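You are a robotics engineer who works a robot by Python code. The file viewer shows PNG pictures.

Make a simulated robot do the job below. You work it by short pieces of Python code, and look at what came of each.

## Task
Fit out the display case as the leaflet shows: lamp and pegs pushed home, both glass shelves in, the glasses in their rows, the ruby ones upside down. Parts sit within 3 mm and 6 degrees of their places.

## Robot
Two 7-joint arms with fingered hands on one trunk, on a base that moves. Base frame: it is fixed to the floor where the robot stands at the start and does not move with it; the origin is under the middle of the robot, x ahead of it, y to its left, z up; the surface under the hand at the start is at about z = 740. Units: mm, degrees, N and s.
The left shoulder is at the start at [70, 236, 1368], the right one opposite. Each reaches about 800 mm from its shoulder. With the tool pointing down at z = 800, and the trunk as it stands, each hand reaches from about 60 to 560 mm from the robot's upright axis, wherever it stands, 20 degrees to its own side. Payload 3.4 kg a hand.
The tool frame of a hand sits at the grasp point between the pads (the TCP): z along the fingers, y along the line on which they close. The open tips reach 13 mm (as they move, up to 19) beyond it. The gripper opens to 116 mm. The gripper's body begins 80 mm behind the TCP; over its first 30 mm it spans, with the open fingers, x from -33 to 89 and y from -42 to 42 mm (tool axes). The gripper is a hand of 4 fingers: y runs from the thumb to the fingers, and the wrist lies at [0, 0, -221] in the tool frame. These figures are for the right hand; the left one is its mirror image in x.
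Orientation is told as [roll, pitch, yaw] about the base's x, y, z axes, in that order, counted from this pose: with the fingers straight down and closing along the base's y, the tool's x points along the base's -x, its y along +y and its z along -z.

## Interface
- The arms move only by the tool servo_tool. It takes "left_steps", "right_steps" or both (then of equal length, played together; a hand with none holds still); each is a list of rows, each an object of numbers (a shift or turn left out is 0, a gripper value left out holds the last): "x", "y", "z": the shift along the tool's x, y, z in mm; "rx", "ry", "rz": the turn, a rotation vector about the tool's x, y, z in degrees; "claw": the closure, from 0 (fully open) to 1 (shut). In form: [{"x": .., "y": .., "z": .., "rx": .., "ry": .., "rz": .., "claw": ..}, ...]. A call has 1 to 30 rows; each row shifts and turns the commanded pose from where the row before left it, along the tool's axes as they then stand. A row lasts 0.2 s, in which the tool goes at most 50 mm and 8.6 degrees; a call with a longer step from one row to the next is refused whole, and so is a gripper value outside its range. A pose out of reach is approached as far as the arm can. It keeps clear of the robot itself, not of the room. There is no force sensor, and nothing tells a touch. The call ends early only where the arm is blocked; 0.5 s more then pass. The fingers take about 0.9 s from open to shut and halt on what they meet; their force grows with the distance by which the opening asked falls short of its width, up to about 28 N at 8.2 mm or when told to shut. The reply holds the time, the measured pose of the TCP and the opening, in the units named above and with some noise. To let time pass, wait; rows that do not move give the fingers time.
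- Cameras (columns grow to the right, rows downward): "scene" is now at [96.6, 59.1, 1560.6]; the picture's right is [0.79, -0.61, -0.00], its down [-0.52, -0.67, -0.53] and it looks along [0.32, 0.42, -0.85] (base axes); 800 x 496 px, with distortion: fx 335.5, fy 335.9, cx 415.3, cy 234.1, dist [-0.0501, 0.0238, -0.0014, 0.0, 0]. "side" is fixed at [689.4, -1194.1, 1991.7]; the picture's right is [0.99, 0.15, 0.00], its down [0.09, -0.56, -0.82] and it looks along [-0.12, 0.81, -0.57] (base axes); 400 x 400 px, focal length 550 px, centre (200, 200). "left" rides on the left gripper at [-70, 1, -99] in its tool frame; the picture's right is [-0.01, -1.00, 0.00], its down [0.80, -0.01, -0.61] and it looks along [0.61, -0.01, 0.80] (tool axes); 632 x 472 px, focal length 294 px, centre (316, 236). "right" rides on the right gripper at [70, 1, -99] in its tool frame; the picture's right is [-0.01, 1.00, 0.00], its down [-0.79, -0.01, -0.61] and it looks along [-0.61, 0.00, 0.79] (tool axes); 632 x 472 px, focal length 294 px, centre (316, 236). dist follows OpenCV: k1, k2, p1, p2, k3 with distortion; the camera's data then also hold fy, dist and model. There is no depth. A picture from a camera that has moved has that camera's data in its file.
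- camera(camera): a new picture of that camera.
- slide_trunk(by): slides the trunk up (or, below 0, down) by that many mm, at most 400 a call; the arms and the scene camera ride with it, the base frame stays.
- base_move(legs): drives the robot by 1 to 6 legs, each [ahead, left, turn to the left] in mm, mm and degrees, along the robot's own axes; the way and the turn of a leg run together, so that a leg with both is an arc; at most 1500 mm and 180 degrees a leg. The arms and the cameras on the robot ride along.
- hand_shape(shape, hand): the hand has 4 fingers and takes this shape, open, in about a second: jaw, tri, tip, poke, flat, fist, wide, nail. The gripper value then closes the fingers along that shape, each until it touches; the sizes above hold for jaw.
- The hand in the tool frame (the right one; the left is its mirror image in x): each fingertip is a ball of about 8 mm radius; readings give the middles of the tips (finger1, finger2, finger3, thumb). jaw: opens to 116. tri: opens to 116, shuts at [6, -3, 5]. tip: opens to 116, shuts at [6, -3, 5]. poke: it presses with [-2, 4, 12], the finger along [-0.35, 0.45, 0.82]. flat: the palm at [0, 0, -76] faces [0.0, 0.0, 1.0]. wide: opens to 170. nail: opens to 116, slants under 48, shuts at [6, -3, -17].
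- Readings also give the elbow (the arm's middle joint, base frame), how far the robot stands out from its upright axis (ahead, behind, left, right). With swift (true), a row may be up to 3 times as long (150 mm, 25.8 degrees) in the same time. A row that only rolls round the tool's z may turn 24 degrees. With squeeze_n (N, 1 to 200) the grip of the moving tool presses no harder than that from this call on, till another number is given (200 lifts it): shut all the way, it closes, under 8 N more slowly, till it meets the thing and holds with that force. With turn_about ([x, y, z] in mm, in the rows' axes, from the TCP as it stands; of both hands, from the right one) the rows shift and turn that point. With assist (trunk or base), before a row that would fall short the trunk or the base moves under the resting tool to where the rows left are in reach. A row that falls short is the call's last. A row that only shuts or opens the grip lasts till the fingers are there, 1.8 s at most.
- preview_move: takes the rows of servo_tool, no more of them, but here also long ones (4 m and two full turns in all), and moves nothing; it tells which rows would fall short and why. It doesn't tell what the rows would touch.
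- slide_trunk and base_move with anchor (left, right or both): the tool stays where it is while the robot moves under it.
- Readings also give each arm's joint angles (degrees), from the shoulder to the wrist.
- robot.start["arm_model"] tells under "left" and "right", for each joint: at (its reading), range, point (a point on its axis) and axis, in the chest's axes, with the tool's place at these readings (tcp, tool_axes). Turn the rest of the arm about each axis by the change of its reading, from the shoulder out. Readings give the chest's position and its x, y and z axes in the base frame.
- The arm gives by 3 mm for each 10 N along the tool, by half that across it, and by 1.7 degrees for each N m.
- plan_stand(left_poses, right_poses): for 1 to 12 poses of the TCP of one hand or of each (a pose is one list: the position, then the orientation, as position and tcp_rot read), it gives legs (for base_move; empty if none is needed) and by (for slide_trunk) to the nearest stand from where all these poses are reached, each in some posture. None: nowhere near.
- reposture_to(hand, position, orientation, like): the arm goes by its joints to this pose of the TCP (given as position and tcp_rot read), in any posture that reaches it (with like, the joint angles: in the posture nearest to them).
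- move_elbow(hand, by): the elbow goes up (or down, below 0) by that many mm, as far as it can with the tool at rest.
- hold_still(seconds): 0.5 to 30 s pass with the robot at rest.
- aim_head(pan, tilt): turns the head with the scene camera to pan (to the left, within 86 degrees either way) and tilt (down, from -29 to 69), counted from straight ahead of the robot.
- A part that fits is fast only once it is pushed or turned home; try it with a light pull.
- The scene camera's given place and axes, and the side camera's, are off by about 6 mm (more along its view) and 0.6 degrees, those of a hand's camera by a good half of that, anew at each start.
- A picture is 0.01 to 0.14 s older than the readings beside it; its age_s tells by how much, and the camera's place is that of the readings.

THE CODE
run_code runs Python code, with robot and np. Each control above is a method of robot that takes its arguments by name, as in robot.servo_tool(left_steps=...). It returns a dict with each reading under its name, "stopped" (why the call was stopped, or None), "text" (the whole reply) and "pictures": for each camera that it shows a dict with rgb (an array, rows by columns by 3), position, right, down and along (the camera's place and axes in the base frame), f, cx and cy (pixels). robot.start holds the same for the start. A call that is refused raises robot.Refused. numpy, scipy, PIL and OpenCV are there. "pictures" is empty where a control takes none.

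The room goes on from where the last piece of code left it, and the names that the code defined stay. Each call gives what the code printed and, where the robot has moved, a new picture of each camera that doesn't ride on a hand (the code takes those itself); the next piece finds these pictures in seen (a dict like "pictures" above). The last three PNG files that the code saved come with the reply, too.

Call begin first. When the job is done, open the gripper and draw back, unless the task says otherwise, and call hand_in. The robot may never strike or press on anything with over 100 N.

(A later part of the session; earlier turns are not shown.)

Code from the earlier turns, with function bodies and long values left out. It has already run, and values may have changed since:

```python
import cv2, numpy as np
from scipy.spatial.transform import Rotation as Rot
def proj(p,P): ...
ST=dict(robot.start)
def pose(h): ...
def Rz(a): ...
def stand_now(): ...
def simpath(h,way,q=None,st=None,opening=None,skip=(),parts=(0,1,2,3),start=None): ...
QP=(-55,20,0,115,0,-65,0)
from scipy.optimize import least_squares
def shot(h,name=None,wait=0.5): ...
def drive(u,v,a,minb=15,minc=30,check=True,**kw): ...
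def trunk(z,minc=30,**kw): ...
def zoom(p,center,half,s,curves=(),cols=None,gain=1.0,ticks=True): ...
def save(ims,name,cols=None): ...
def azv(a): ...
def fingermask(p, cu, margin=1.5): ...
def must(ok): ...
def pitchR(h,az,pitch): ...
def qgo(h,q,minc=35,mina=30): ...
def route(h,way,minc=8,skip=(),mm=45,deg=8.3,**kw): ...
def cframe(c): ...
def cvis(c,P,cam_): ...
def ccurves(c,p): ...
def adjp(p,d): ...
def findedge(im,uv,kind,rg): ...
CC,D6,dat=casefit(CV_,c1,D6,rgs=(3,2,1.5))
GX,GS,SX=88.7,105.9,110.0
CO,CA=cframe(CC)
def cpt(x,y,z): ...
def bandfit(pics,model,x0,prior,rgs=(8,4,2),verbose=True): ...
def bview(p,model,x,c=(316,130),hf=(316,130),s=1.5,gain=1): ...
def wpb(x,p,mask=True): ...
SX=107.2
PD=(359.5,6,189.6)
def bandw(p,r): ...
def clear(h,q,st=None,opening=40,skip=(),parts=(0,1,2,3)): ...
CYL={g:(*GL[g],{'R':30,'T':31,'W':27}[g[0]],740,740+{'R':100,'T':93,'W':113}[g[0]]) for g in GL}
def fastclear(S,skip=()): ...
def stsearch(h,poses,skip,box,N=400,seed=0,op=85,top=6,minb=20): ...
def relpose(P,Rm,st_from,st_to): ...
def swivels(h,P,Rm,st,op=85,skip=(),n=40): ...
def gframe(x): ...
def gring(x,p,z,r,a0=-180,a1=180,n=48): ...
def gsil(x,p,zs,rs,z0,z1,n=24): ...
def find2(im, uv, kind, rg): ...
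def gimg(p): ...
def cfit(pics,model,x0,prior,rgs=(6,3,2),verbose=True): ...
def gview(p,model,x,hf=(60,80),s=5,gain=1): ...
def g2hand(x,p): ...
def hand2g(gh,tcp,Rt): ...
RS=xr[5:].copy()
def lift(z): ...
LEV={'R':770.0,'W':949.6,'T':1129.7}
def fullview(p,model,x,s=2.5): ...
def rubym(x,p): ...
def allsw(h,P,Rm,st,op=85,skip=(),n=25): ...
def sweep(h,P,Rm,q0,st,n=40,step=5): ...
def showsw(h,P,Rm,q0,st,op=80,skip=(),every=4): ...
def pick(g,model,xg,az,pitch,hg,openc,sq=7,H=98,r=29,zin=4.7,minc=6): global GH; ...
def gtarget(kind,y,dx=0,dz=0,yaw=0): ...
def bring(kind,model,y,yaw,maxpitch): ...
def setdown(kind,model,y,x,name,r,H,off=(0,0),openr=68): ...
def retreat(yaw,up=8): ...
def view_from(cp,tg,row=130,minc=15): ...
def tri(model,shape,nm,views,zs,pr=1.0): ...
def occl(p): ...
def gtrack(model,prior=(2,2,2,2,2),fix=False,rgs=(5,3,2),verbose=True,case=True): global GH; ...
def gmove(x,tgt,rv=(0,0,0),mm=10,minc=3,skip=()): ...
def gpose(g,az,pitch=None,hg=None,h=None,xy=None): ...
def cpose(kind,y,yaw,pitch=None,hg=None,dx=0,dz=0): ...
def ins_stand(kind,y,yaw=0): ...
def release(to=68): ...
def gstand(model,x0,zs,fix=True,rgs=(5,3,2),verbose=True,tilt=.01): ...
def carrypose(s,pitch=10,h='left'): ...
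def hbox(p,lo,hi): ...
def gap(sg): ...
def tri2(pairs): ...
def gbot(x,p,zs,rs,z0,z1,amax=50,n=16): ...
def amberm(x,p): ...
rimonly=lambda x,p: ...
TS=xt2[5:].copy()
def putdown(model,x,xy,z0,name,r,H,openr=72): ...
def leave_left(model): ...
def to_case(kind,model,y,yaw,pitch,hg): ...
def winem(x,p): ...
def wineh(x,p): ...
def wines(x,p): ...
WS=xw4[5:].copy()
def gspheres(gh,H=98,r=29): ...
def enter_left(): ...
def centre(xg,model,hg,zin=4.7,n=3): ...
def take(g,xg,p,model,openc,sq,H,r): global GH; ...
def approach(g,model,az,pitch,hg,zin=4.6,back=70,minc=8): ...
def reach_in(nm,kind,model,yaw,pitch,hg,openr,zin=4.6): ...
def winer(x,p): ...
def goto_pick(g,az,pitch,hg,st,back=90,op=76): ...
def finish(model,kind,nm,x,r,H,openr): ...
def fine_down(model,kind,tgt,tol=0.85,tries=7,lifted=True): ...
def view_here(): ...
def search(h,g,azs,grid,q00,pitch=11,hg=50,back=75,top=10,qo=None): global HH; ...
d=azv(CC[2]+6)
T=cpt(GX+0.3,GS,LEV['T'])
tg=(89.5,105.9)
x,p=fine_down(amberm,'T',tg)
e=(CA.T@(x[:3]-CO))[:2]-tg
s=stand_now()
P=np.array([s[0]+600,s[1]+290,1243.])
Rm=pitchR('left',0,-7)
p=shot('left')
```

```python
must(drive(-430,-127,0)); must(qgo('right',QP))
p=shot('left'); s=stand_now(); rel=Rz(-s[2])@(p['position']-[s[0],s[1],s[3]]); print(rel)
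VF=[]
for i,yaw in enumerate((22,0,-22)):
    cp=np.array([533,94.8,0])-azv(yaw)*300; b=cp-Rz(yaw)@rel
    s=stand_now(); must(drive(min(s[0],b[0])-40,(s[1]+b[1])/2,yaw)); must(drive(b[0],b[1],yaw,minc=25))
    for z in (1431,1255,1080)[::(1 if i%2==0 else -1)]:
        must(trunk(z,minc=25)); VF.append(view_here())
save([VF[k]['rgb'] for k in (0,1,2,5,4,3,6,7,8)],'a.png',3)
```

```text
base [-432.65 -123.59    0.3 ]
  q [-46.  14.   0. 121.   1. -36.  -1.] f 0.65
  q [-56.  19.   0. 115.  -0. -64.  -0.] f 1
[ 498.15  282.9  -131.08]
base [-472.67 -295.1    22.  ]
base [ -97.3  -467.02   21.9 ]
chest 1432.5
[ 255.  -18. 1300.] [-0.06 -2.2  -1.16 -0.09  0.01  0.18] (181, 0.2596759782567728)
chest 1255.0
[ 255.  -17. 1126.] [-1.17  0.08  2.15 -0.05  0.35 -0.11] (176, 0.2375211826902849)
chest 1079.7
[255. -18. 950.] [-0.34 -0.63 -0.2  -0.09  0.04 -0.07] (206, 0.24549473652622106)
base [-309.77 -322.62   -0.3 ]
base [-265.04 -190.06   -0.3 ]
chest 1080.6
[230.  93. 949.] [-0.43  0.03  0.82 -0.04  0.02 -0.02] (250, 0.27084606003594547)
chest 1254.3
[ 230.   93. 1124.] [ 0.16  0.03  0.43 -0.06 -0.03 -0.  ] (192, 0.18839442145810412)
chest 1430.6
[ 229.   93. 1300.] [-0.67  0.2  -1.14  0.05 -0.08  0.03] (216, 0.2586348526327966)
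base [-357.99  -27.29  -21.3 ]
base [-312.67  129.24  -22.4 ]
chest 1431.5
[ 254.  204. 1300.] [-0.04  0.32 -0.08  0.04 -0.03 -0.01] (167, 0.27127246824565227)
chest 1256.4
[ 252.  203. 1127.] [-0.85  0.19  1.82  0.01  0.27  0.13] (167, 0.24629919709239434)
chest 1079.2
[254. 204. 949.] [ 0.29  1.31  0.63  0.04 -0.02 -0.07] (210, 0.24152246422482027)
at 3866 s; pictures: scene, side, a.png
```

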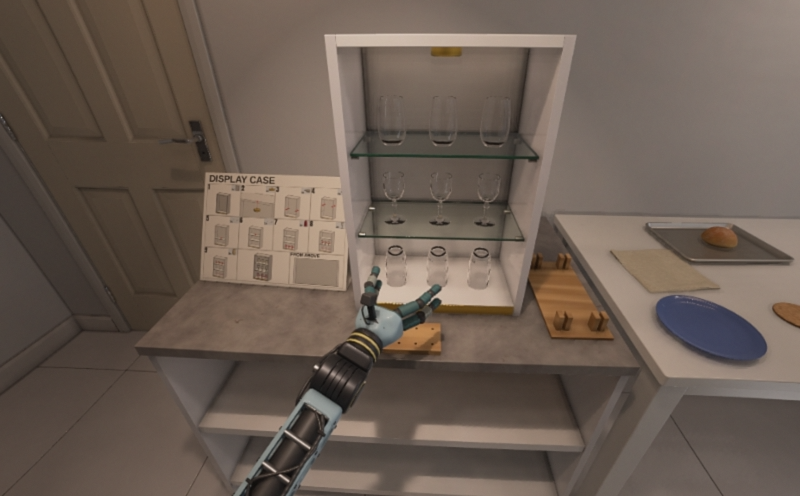

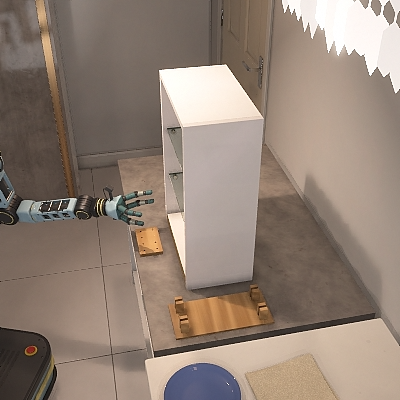

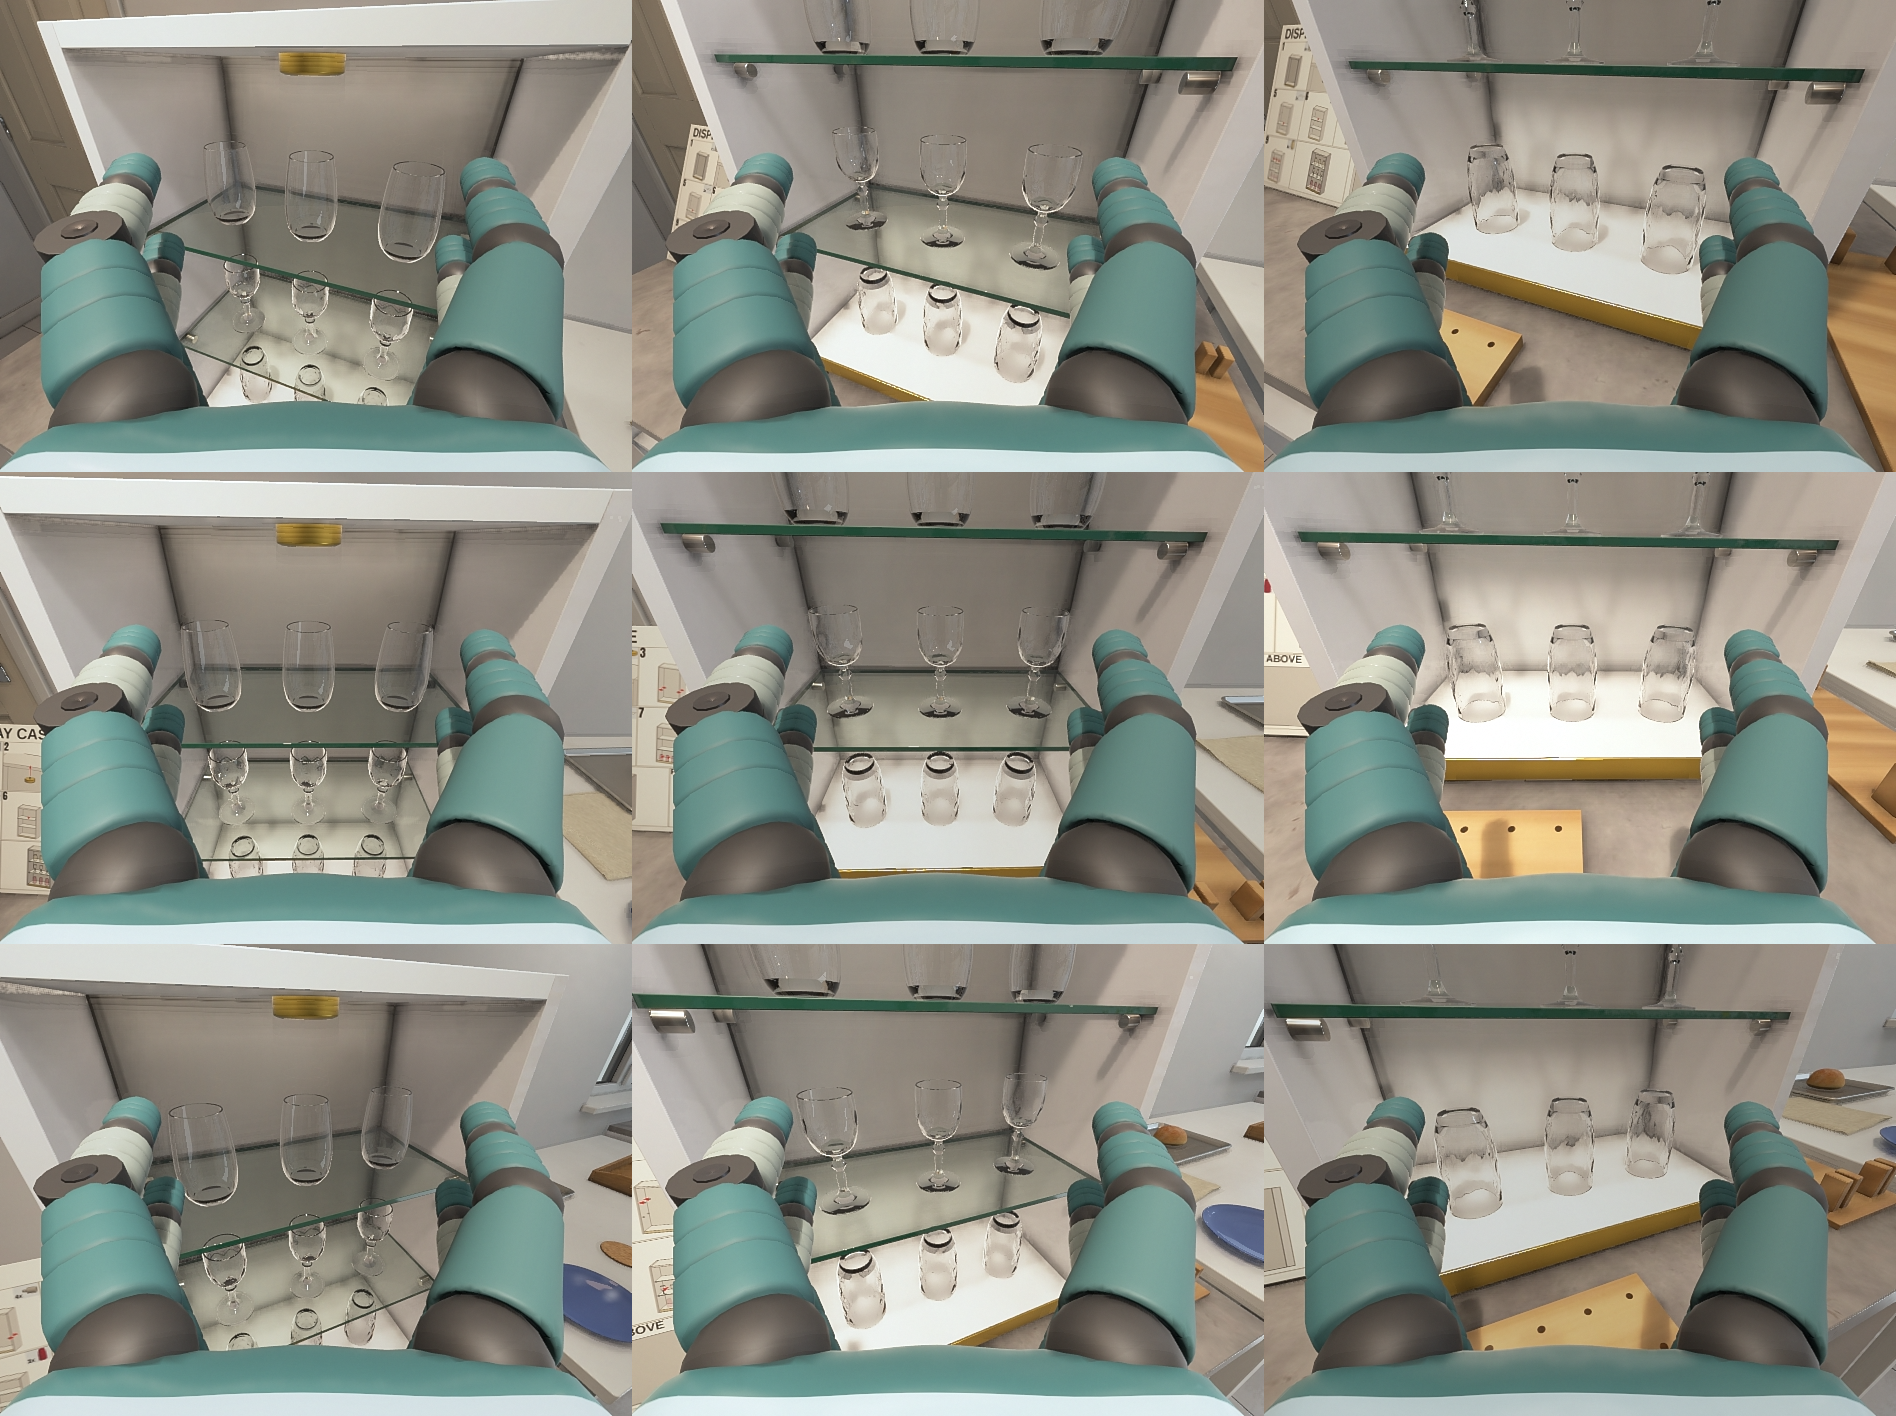

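```python
print(RS)
def casedat(p,rg):
    im=cv2.GaussianBlur(p['rgb'].astype(np.float32),(0,0),0.5); dd=[]
    for cu,kind,nm in ccurves(CC,p):
        front=(cu-p['position'])@p['along']>30; uv=proj(p,cu); m=front&cvis(CC,cu,p['position'])&fingermask(p,cu,3)&(uv[:,0]>4)&(uv[:,0]<627)&(uv[:,1]>4)
        S=p['other']; D_=cu-p['position']; L_=np.linalg.norm(D_,axis=1); D_=D_/L_[:,None]; Cc=S[:,:3]-p['position']; tt=np.minimum(D_@Cc.T,L_[:,None]); m&=(np.sqrt(np.maximum((Cc**2).sum(1)[None]-2*tt*(D_@Cc.T)+tt*tt,0))>S[:,3]+4).all(1)
        if m.sum()<3: continue
        ok,e,nr=findedge(im,np.clip(np.where(front[:,None],uv,0),-2000,2000),kind,rg); ok&=m
        if ok.sum()>1: dd.append((cu[ok],e[ok],nr[ok],np.full(ok.sum(),0.6 if kind=='p' or nm[:2] in('bv','rs','br') else 1)))
    return [np.concatenate([a[k] for a in dd]) for k in range(4)]
def bundle(views,model,shape,names,zs,rgs=(3,2,1.5)):
    n=len(views); ns=len(shape); g0=np.array([CYL[k][:2] for k in names],float)
    X=np.zeros(6*n+6+1+ns); pri=np.r_[np.tile([1.5]*3+[.25]*3,n),[4]*6,2,[0.7]*ns]
    def un(X):
        ps=[{**p,**adjp(p,X[6*i:6*i+6])} for i,p in enumerate(views)]; G=g0+X[6*n:6*n+6].reshape(3,2)
        return ps,[np.r_[g,zs+X[6*n+6],0,0,shape+X[6*n+7:]] for g in G]
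    IM=[gimg(p) for p in views]
    for rg in rgs:
        ps,xs=un(X); CD=[casedat(p,rg) for p in ps]; GD=[]
        for p,p0,im in zip(ps,views,IM):
            row=[]
            for x in xs:
                dd=[]
                for cu,kind,m,w in model(x,p):
                    uv=proj(p,cu); ok,e,nr=find2(im,uv,kind,rg); ok&=m&fingermask(p0,cu,1.5)&(uv[:,0]>4)&(uv[:,0]<627)&(uv[:,1]>4); dd.append((ok,e,nr,w))
                row.append(dd)
            GD.append(row)
        def res(X):
            ps,xs=un(X); R_=[]; R2=[]
            for p,(P,E,N_,W_),row in zip(ps,CD,GD):
                R_.append(((proj(p,P)-E)*N_).sum(1)*W_)
                for x,dd in zip(xs,row): R2+=[((proj(p,c[0])-e)*nr).sum(1)[ok]*w for c,(ok,e,nr,w) in zip(model(x,p),dd)]
            return np.concatenate(R_),np.concatenate(R2)
        X=least_squares(lambda X:np.r_[np.concatenate(res(X))*0.7,X/pri],X,loss='cauchy',f_scale=0.4).x
    a,b=res(X); ps,xs=un(X); print('case med',np.median(np.abs(a)).round(2),'glass med',np.median(np.abs(b)).round(2),'inl',(np.abs(b)<0.6).mean().round(2),'dshape',np.round(X[6*n+7:],1))
    for k,x,y in zip(names,xs,(-GS,0,GS)):
        c=CA.T@(x[:3]-CO); print('  ',k,np.round(c,2),'err',np.round(c[:2]-[GX,y],1),round(np.linalg.norm(c[:2]-[GX,y]),1))
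    return ps,xs
rows={'T':[VF[0],VF[5],VF[6]],'W':[VF[1],VF[4],VF[7]],'R':[VF[2],VF[3],VF[8]]}
BT=bundle(rows['T'],amberm,TS,('Ta','Tb','Tc'),1129.8)
BW=bundle(rows['W'],winer,WS,('Wa','Wb','Wc'),949.8)
save([gview(p,amberm,x,(45,60),4) for x in BT[1] for p in BT[0]],'a.png',3)
save([gview(p,winer,x,(45,75),4) for x in BW[1] for p in BW[0]],'b.png',3)
```

```text
[96.44 17.99 27.36 28.02 27.58 25.17 20.64]
case med 0.27 glass med 0.1 inl 1.0 dshape [-0.1  0.2  2.4  0.1  0.5  0.6  0.5  0.1]
   Ta [  90.08 -105.17 1127.87] err [1.4 0.7] 1.6
   Tb [  89.82    0.01 1127.87] err [1.1 0. ] 1.1
   Tc [  90.6   105.63 1127.87] err [ 1.9 -0.3] 1.9
case med 0.24 glass med 0.09 inl 1.0 dshape [-0.  -0.2 -0.  -0.   0.  -0.   0.  -0.  -0.1 -0.6 -0.4  0. ]
   Wa [  87.7  -105.43  950.02] err [-1.   0.5] 1.1
   Wb [ 87.56  -0.02 950.02] err [-1.1 -0. ] 1.1
   Wc [ 87.88 105.45 950.02] err [-0.8 -0.5] 0.9
at 3866 s; pictures: a.png, b.png
```

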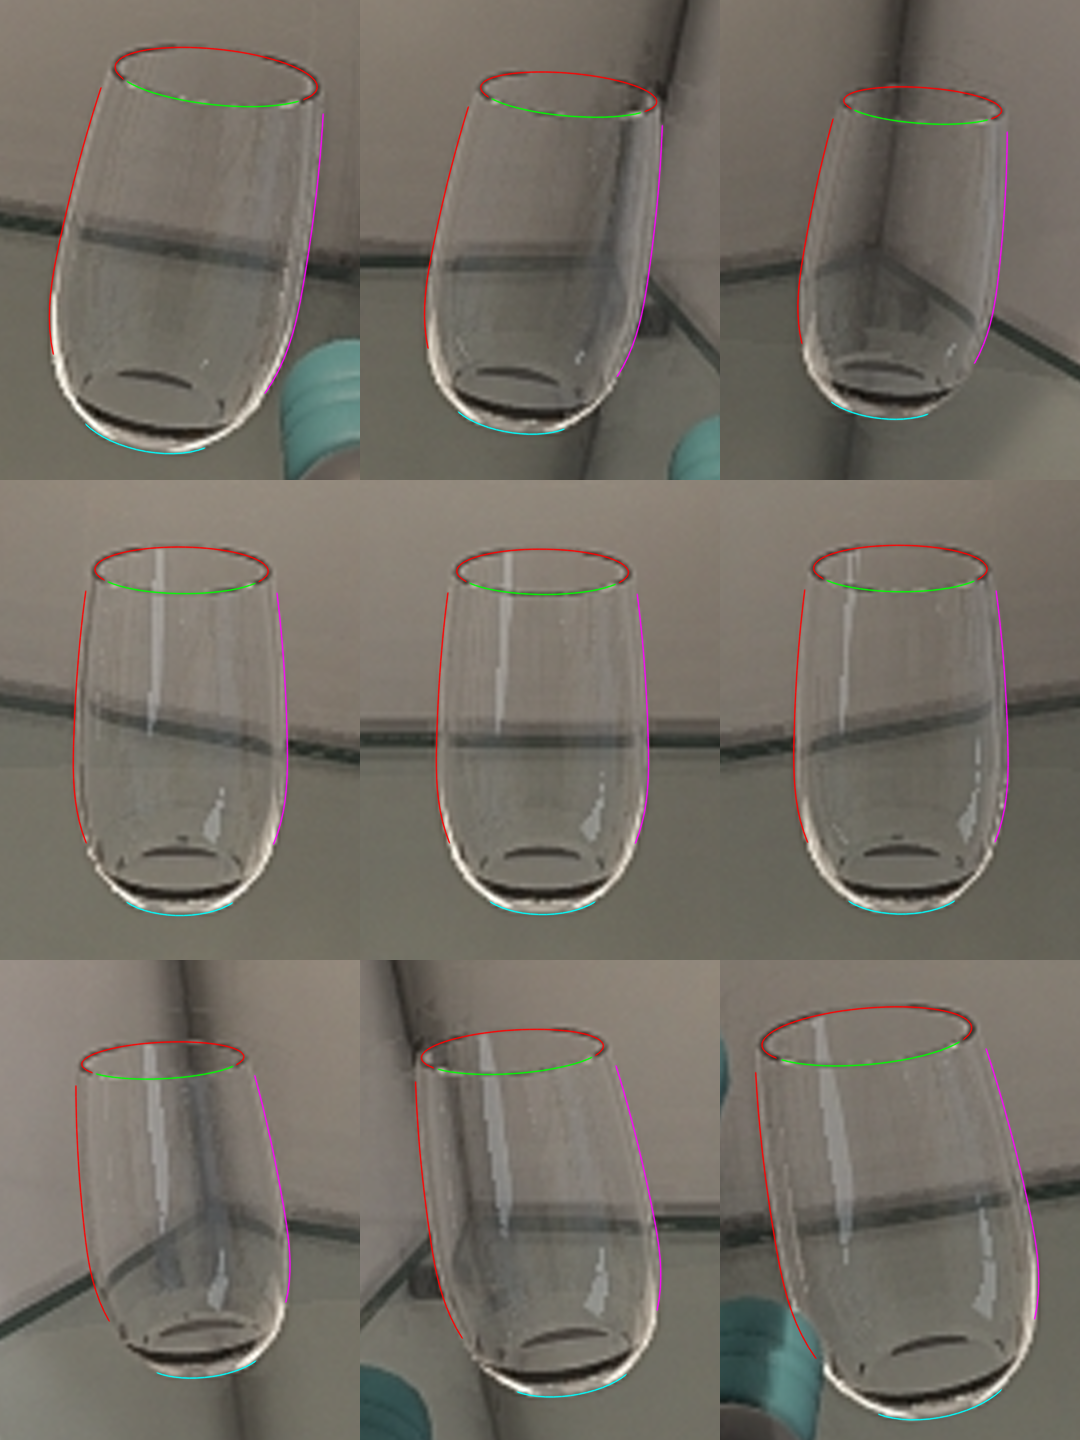

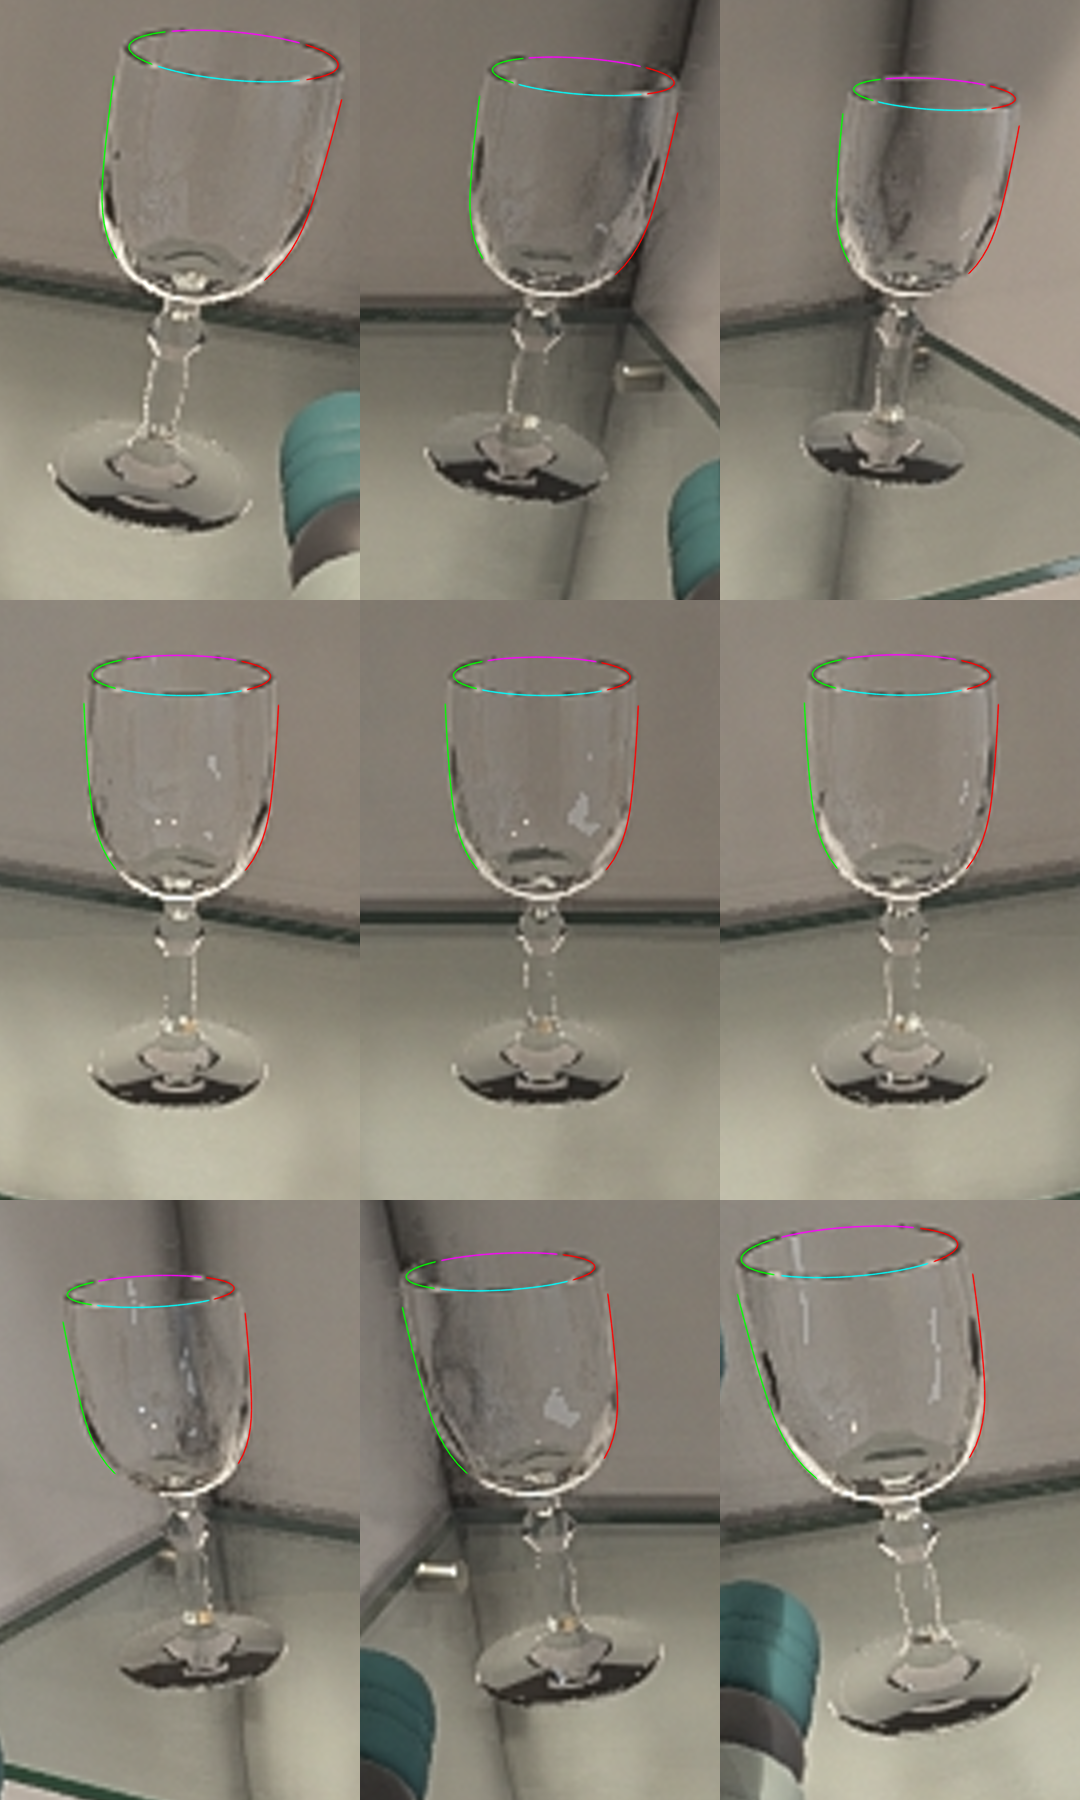

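```python
def unfix(p):
    d=p['fix'][0]; Rr=Rot.from_rotvec(np.radians(d[3:])).as_matrix(); q=dict(p)
    q['position']=p['position']-d[:3]
    for k in('right','down','along'): q[k]=Rr.T@p[k]
    q['tcp']=q['position']+Rr.T@(p['tcp']-p['position']); q['R']=Rr.T@p['R']; return q
VU=[unfix(p) for p in VF]
rowsU={'T':[VU[0],VU[5],VU[6]],'W':[VU[1],VU[4],VU[7]],'R':[VU[2],VU[3],VU[8]]}
for nm in('Ta','Tb','Tc'): tri(amberm,TS,nm,rowsU['T'],1130)
for nm in('Wa','Wb','Wc'): tri(winer,WS,nm,rowsU['W'],950)
def edgeres(p,rg=2):
    im=cv2.GaussianBlur(p['rgb'].astype(np.float32),(0,0),0.5); out={}
    for cu,kind,nm in ccurves(CC,p):
        front=(cu-p['position'])@p['along']>30; uv=proj(p,cu); m=front&cvis(CC,cu,p['position'])&fingermask(p,cu,3)&(uv[:,0]>4)&(uv[:,0]<627)&(uv[:,1]>4)
        if m.sum()<3 or nm=='peg': continue
        ok,e,nr=findedge(im,np.clip(np.where(front[:,None],uv,0),-2000,2000),kind,rg); ok&=m
        if ok.sum()>2: r=((uv-e)*nr).sum(1)[ok]; out[nm]=(int(ok.sum()),round(float(np.median(r)),2),round(float(np.std(r)),2))
    return out
for p in BT[0]+BW[0]: print(np.round(p['position']),edgeres(p))
print(np.round(CC,2))
def cview(p,s=2.5): return zoom(p,(316,200),(316,200),s,[cu[cvis(CC,cu,p['position'])&((cu-p['position'])@p['along']>30)] for cu,k,nm in ccurves(CC,p) if k!='p' and (cvis(CC,cu,p['position'])&((cu-p['position'])@p['along']>30)).sum()>2],ticks=False)
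save([cview(BT[0][0],3)],'a.png'); save([cview(BT[0][2],3)],'b.png')
```

```text
Ta [  87.84 -103.94 1129.07] [  0.89 323.  ] dshape [ 0.23  0.    0.27 -0.03  0.16  0.27  0.21  0.01]
Tb [  87.95    0.18 1128.97] [  0.86 373.  ] dshape [ 0.02 -0.04  0.69  0.01  0.24  0.34  0.17  0.  ]
Tc [  89.12  105.1  1130.3 ] [  0.84 327.  ] dshape [-1.64  0.13  3.46  0.05  0.16  0.27  0.15  0.  ]
Wa [  86.68 -104.97  949.97] [  0.99 223.  ] dshape [-0.11 -0.31  0.    0.    0.    0.    0.01 -0.06 -0.16 -0.64 -0.62 -0.  ]
Wb [ 86.84  -0.17 949.94] [  0.99 253.  ] dshape [-0.09 -0.34  0.    0.    0.    0.    0.    0.01 -0.4  -0.7  -0.62 -0.02]
Wc [ 87.02 104.73 950.01] [  0.97 234.  ] dshape [-0.14 -0.34  0.    0.    0.    0.    0.02 -0.09 -0.21 -0.97 -0.56 -0.  ]
[ 255.  -18. 1300.] {'fo1': (12, 0.25, 0.11), 'fi1': (10, -0.25, 0.07), 'fs1': (20, -0.25, 0.25), 'bv1': (26, -0.25, 0.9), 'rs1': (8, -0.62, 0.43), 'fo-1': (4, 0.0, 0.0), 'fi-1': (7, 0.0, 0.12), 'bv-1': (4, 1.75, 0.0), 'rs-1': (13, 0.0, 0.36), 'tf': (30, -0.5, 0.14), 'rf': (40, 0.5, 0.22), 'bf': (33, 0.0, 0.45), 'br': (16, 0.25, 0.58)}
[ 229.   93. 1300.] {'fo1': (8, 0.0, 0.12), 'fi1': (10, 0.0, 0.12), 'bv1': (22, -0.75, 0.71), 'rs1': (14, -0.25, 0.44), 'fo-1': (11, 0.0, 0.0), 'fi-1': (9, 0.25, 0.08), 'bv-1': (23, 0.75, 0.93), 'rs-1': (14, 0.75, 0.41), 'tf': (38, -0.5, 0.19), 'rf': (40, 0.25, 0.16), 'bf': (46, 0.0, 0.54), 'br': (13, 0.0, 0.56)}
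[ 254.  204. 1300.] {'fi1': (6, 0.0, 0.09), 'bv1': (4, -1.75, 0.11), 'rs1': (13, 0.5, 0.27), 'fo-1': (11, -0.25, 0.17), 'fi-1': (9, 0.25, 0.12), 'fs-1': (19, 0.25, 0.32), 'bv-1': (24, 0.0, 0.51), 'rs-1': (7, 0.5, 0.26), 'tf': (27, -0.5, 0.14), 'rf': (40, 0.25, 0.15), 'bf': (35, 0.0, 0.48), 'br': (12, 0.12, 0.47)}
[ 254.  -16. 1126.] {'fo1': (16, 0.0, 0.2), 'fi1': (16, -0.12, 0.2), 'fs1': (22, 0.0, 0.6), 'bv1': (22, -0.37, 0.74), 'fo-1': (4, -0.75, 0.11), 'fi-1': (9, 0.0, 0.22), 'bv-1': (8, 1.25, 0.54), 'ff': (12, 1.25, 0.12), 'bf': (60, -0.25, 0.23)}
[ 230.   93. 1124.] {'fo1': (7, 0.0, 0.0), 'fi1': (12, 0.0, 0.0), 'fs1': (18, 0.0, 0.33), 'bv1': (19, -0.75, 0.87), 'fo-1': (12, -0.12, 0.12), 'fi-1': (14, 0.12, 0.12), 'fs-1': (18, -0.12, 0.6), 'bv-1': (18, 1.0, 0.76), 'bf': (51, 0.0, 0.78)}
[ 252.  203. 1127.] {'fi1': (6, 0.12, 0.24), 'bv1': (8, -1.0, 0.56), 'fo-1': (16, -0.25, 0.1), 'fi-1': (16, 0.25, 0.18), 'fs-1': (24, -0.12, 0.49), 'bv-1': (23, 0.25, 0.76), 'ff': (11, 1.25, 0.07), 'bf': (59, -0.25, 0.22)}
[ 443.82   94.29    0.33  182.9    18.01  219.53  208.42    1.23  770.41 1309.65 1326.66  739.24   35.05  170.25  937.4  1117.88   -1.75]
at 3866 s; pictures: a.png, b.png
```

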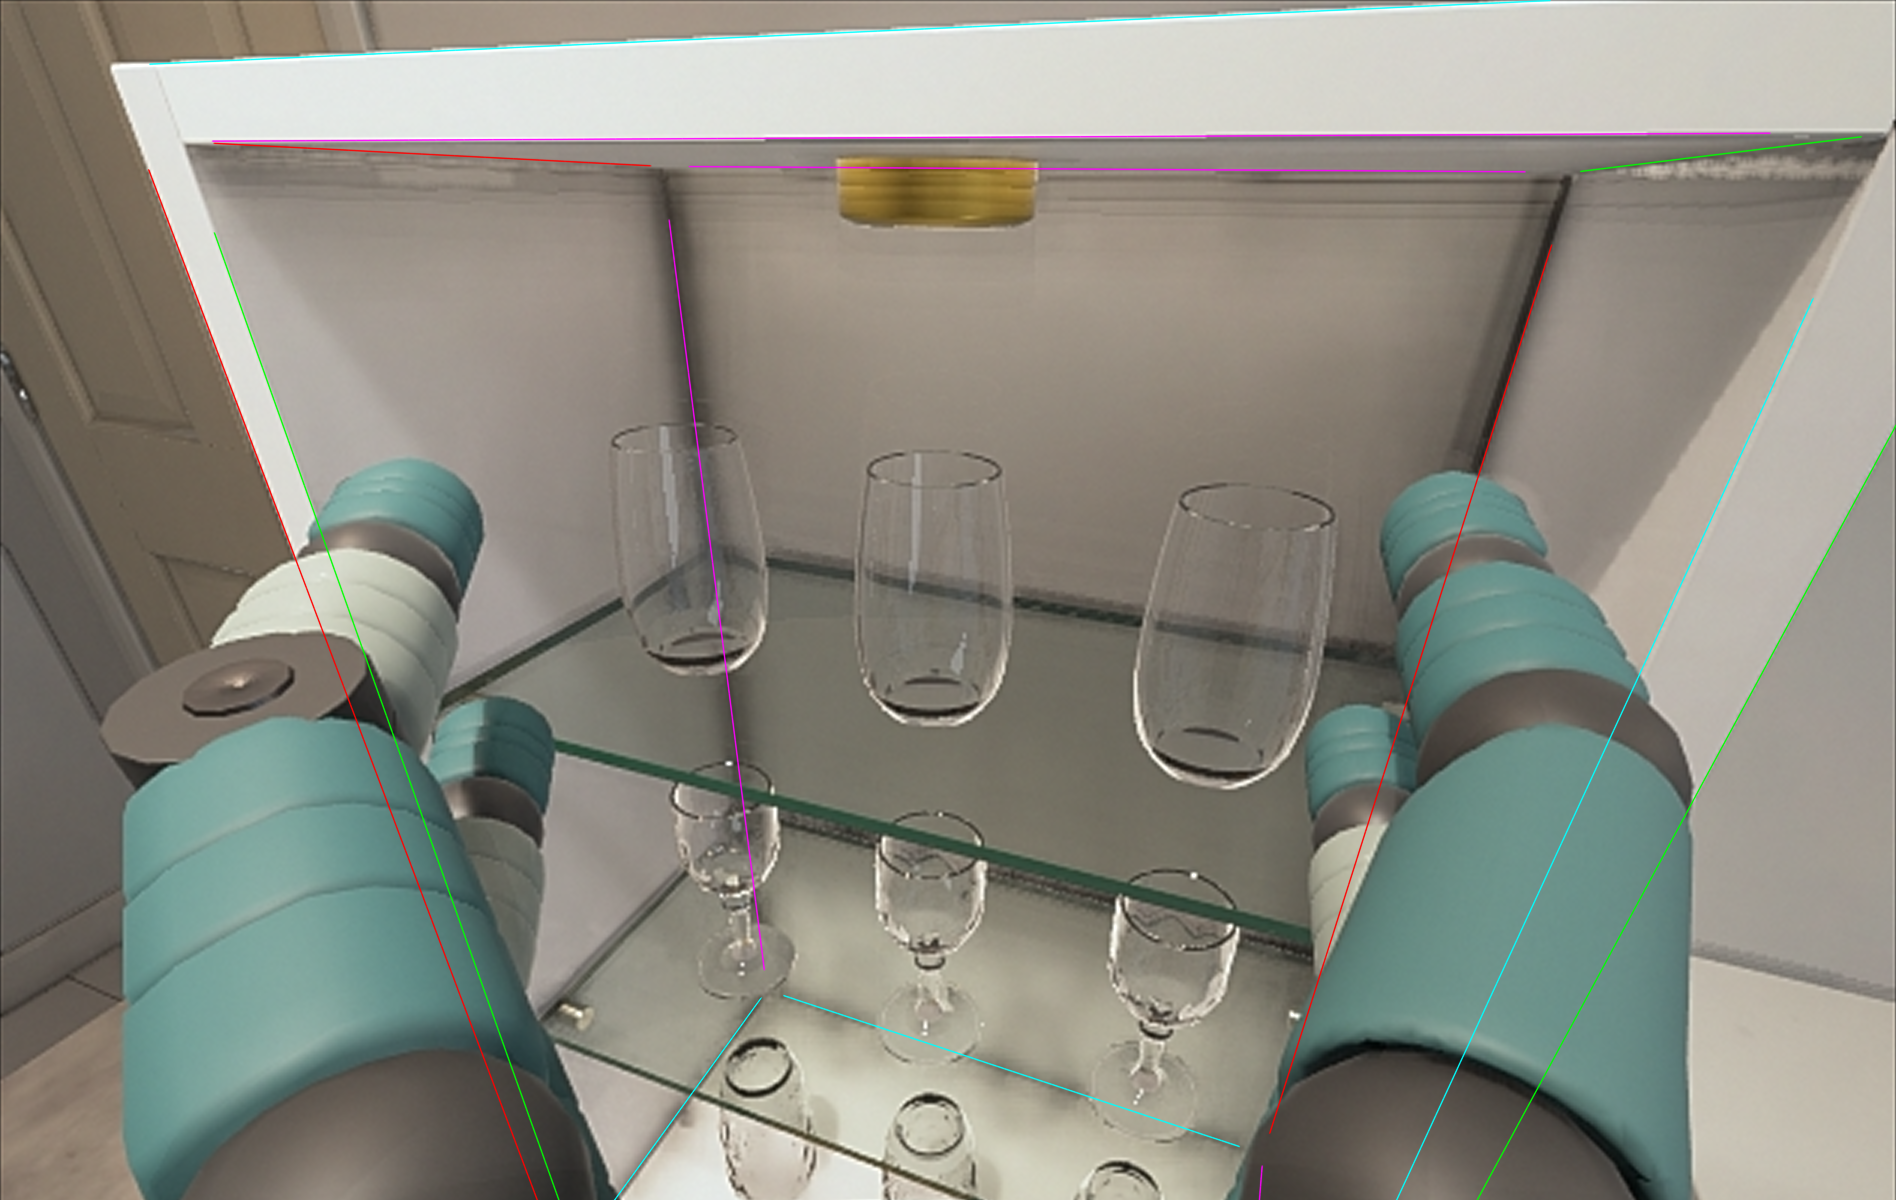

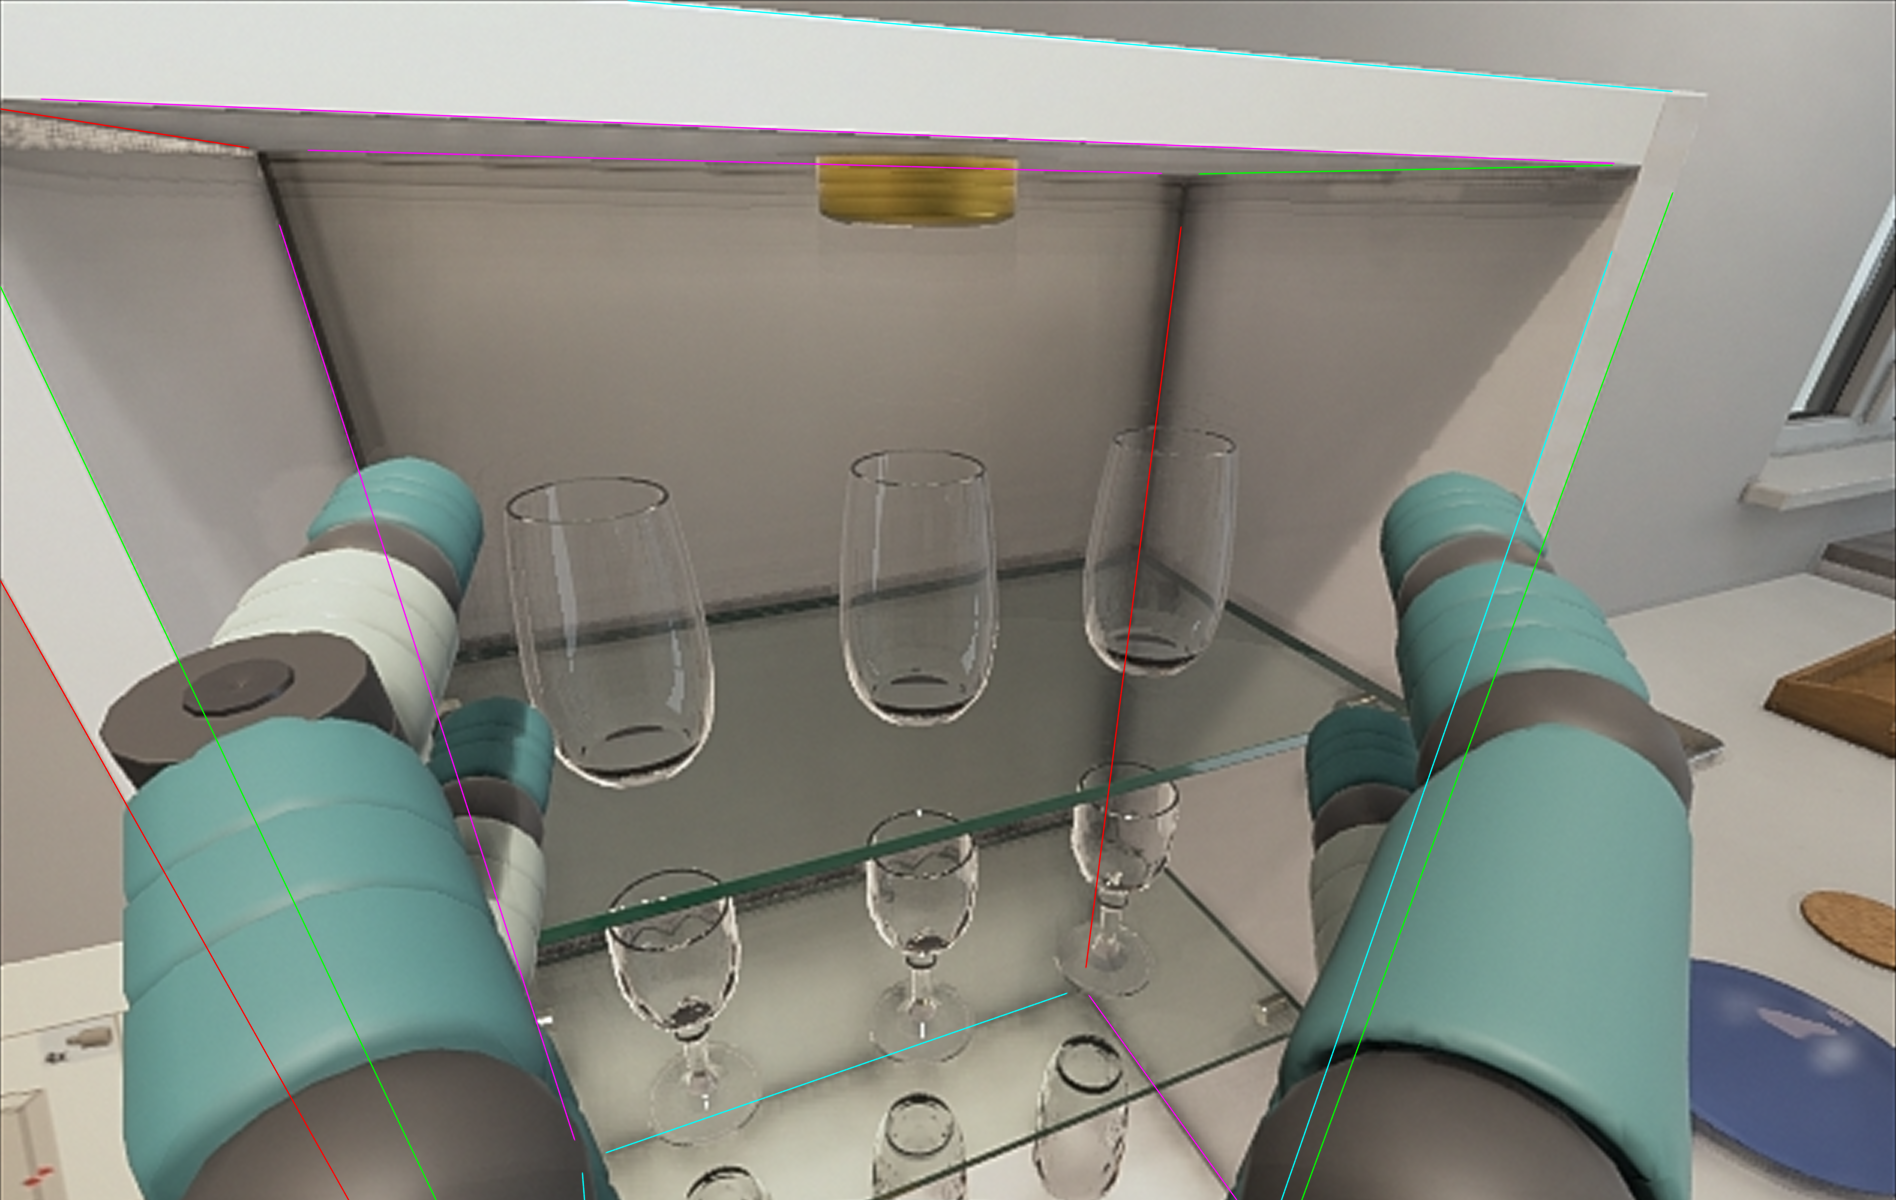

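```python
def casedat(p,rg):
    im=cv2.GaussianBlur(p['rgb'].astype(np.float32),(0,0),0.5); dd=[]; o,A=cframe(CC); yi,tw=CC[3],CC[4]
    for yy in (yi,-yi,yi+tw,-yi-tw):
        cu=o+np.c_[np.zeros(220),np.full(220,yy),np.linspace(775,1305,220)]@A.T
        front=(cu-p['position'])@p['along']>30; uv=proj(p,cu); m=front&cvis(CC,cu,p['position'])&fingermask(p,cu,3)&(uv[:,0]>4)&(uv[:,0]<627)&(uv[:,1]>4)&(uv[:,1]<395)
        if m.sum()<3: continue
        ok,e,nr=findedge(im,np.clip(np.where(front[:,None],uv,0),-2000,2000),'e',rg); ok&=m
        if ok.sum()>1: dd.append((cu[ok],e[ok],nr[ok],np.ones(ok.sum())))
    return [np.concatenate([a[k] for a in dd]) for k in range(4)]
BT=bundle(rowsU['T'],amberm,TS,('Ta','Tb','Tc'),1129.8)
BW=bundle(rowsU['W'],winer,WS,('Wa','Wb','Wc'),949.8)
BR=bundle(rowsU['R'],rubym,RS,('Ra','Rb','Rc'),771.5)
for B,k in((BT,'T'),(BW,'W'),(BR,'R')): print([np.round(p['position']-q['position'],1) for p,q in zip(B[0],rowsU[k])])
save([gview(p,rubym,x,(45,62),4) for x in BR[1] for p in BR[0]],'a.png',3)
```

```text
case med 0.16 glass med 0.1 inl 1.0 dshape [-0.2  0.2  2.4  0.1  0.5  0.6  0.5  0.1]
   Ta [  89.76 -105.08 1128.87] err [1.1 0.8] 1.3
   Tb [  89.48    0.02 1128.87] err [0.8 0. ] 0.8
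   Tc [  90.22  105.55 1128.87] err [ 1.5 -0.3] 1.6
case med 0.21 glass med 0.08 inl 1.0 dshape [-0.1 -0.2  0.  -0.  -0.  -0.   0.  -0.  -0.1 -0.7 -0.4  0. ]
   Wa [  87.81 -105.41  949.65] err [-0.9  0.5] 1.0
   Wb [ 87.82  -0.12 949.65] err [-0.9 -0.1] 0.9
   Wc [ 88.15 105.39 949.65] err [-0.6 -0.5] 0.7
case med 0.23 glass med 0.11 inl 0.94 dshape [ 0.8  0.1  0.2 -0.5  0.1 -0.2  0. ]
   Ra [  88.92 -106.05  769.75] err [ 0.2 -0.1] 0.3
   Rb [ 90.     0.44 769.75] err [1.3 0.4] 1.4
   Rc [ 88.49 107.13 769.75] err [-0.2  1.2] 1.3
[array([-0.7, -1.4, -0.1]), array([-0.7,  0. ,  0. ]), array([-0.5, -0.1,  0.9])]
[array([-0.8, -0.5,  0.1]), array([ 0.2, -0.3, -0.3]), array([-0.9,  0.1,  0.3])]
[array([-0.5, -0.4, -0.5]), array([-0.5, -0.1,  0.2]), array([-0.8, -0. ,  0.4])]
at 3866 s; pictures: a.png
```

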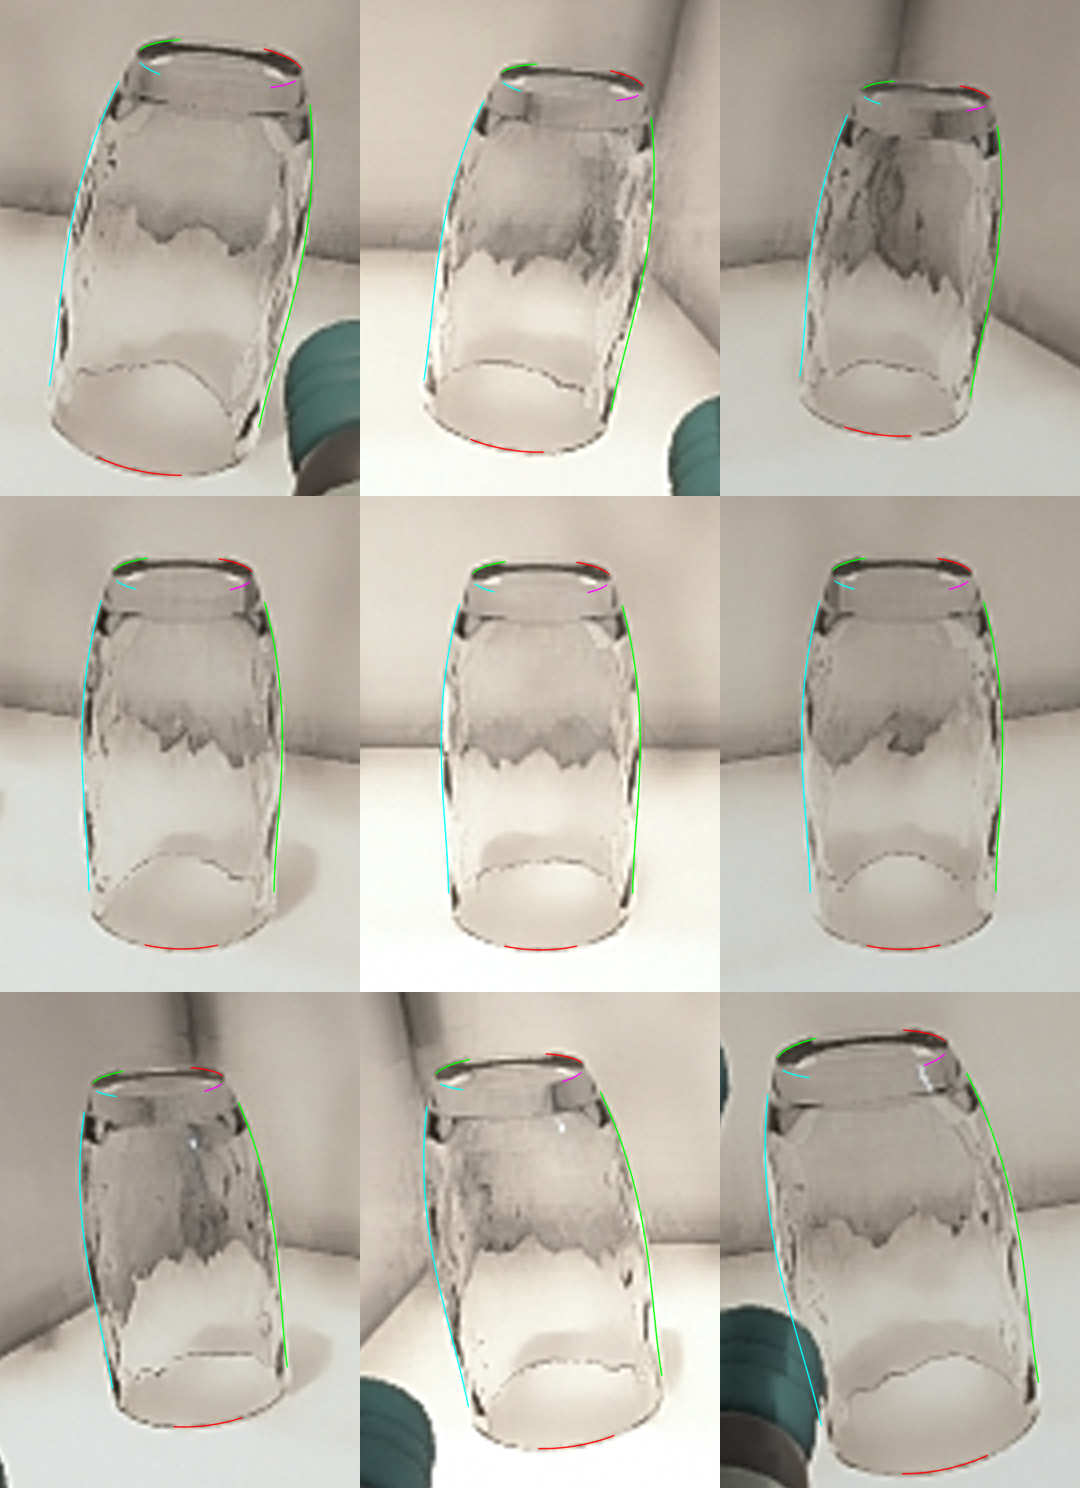

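```python
for nm,z,vs in(('upper',1126.7,BT[0]+BW[0]),('lower',946.6,BW[0]+BR[0])):
    vs=[{**p,'other':None} for p in vs]
    try:
        x=bandfit(vs,wpb,np.r_[SX,0,z,0,0,0,PD[0]],[3,3,1,.7,.3,.2,.3],rgs=(4,3,2)); print(nm,np.round(x,2))
        save([bview(vs[4],wpb,x,(316,150),(316,150),2.8)],'a.png' if nm=='upper' else 'b.png')
    except Exception as e: print(nm,'ERR',repr(e))
```

```text
bandfit [ 107.43   -0.31 1126.13    0.2    -0.05    0.06  359.53] n [[28, 37, 0, 29], [27, 38, 15, 15], [22, 38, 33, 0], [41, 0, 9, 18], [41, 0, 22, 20], [39, 0, 18, 14]] med 0.24
upper [ 107.43   -0.31 1126.13    0.2    -0.05    0.06  359.53]
bandfit [107.11  -1.26 946.03  -0.     0.02   0.   359.51] n [[28, 37, 0, 28], [27, 36, 19, 16], [29, 36, 33, 0], [41, 0, 13, 25], [41, 0, 26, 27], [41, 0, 24, 19]] med 0.2
lower [107.11  -1.26 946.03  -0.     0.02   0.   359.51]
at 3866 s; pictures: a.png, b.png
```

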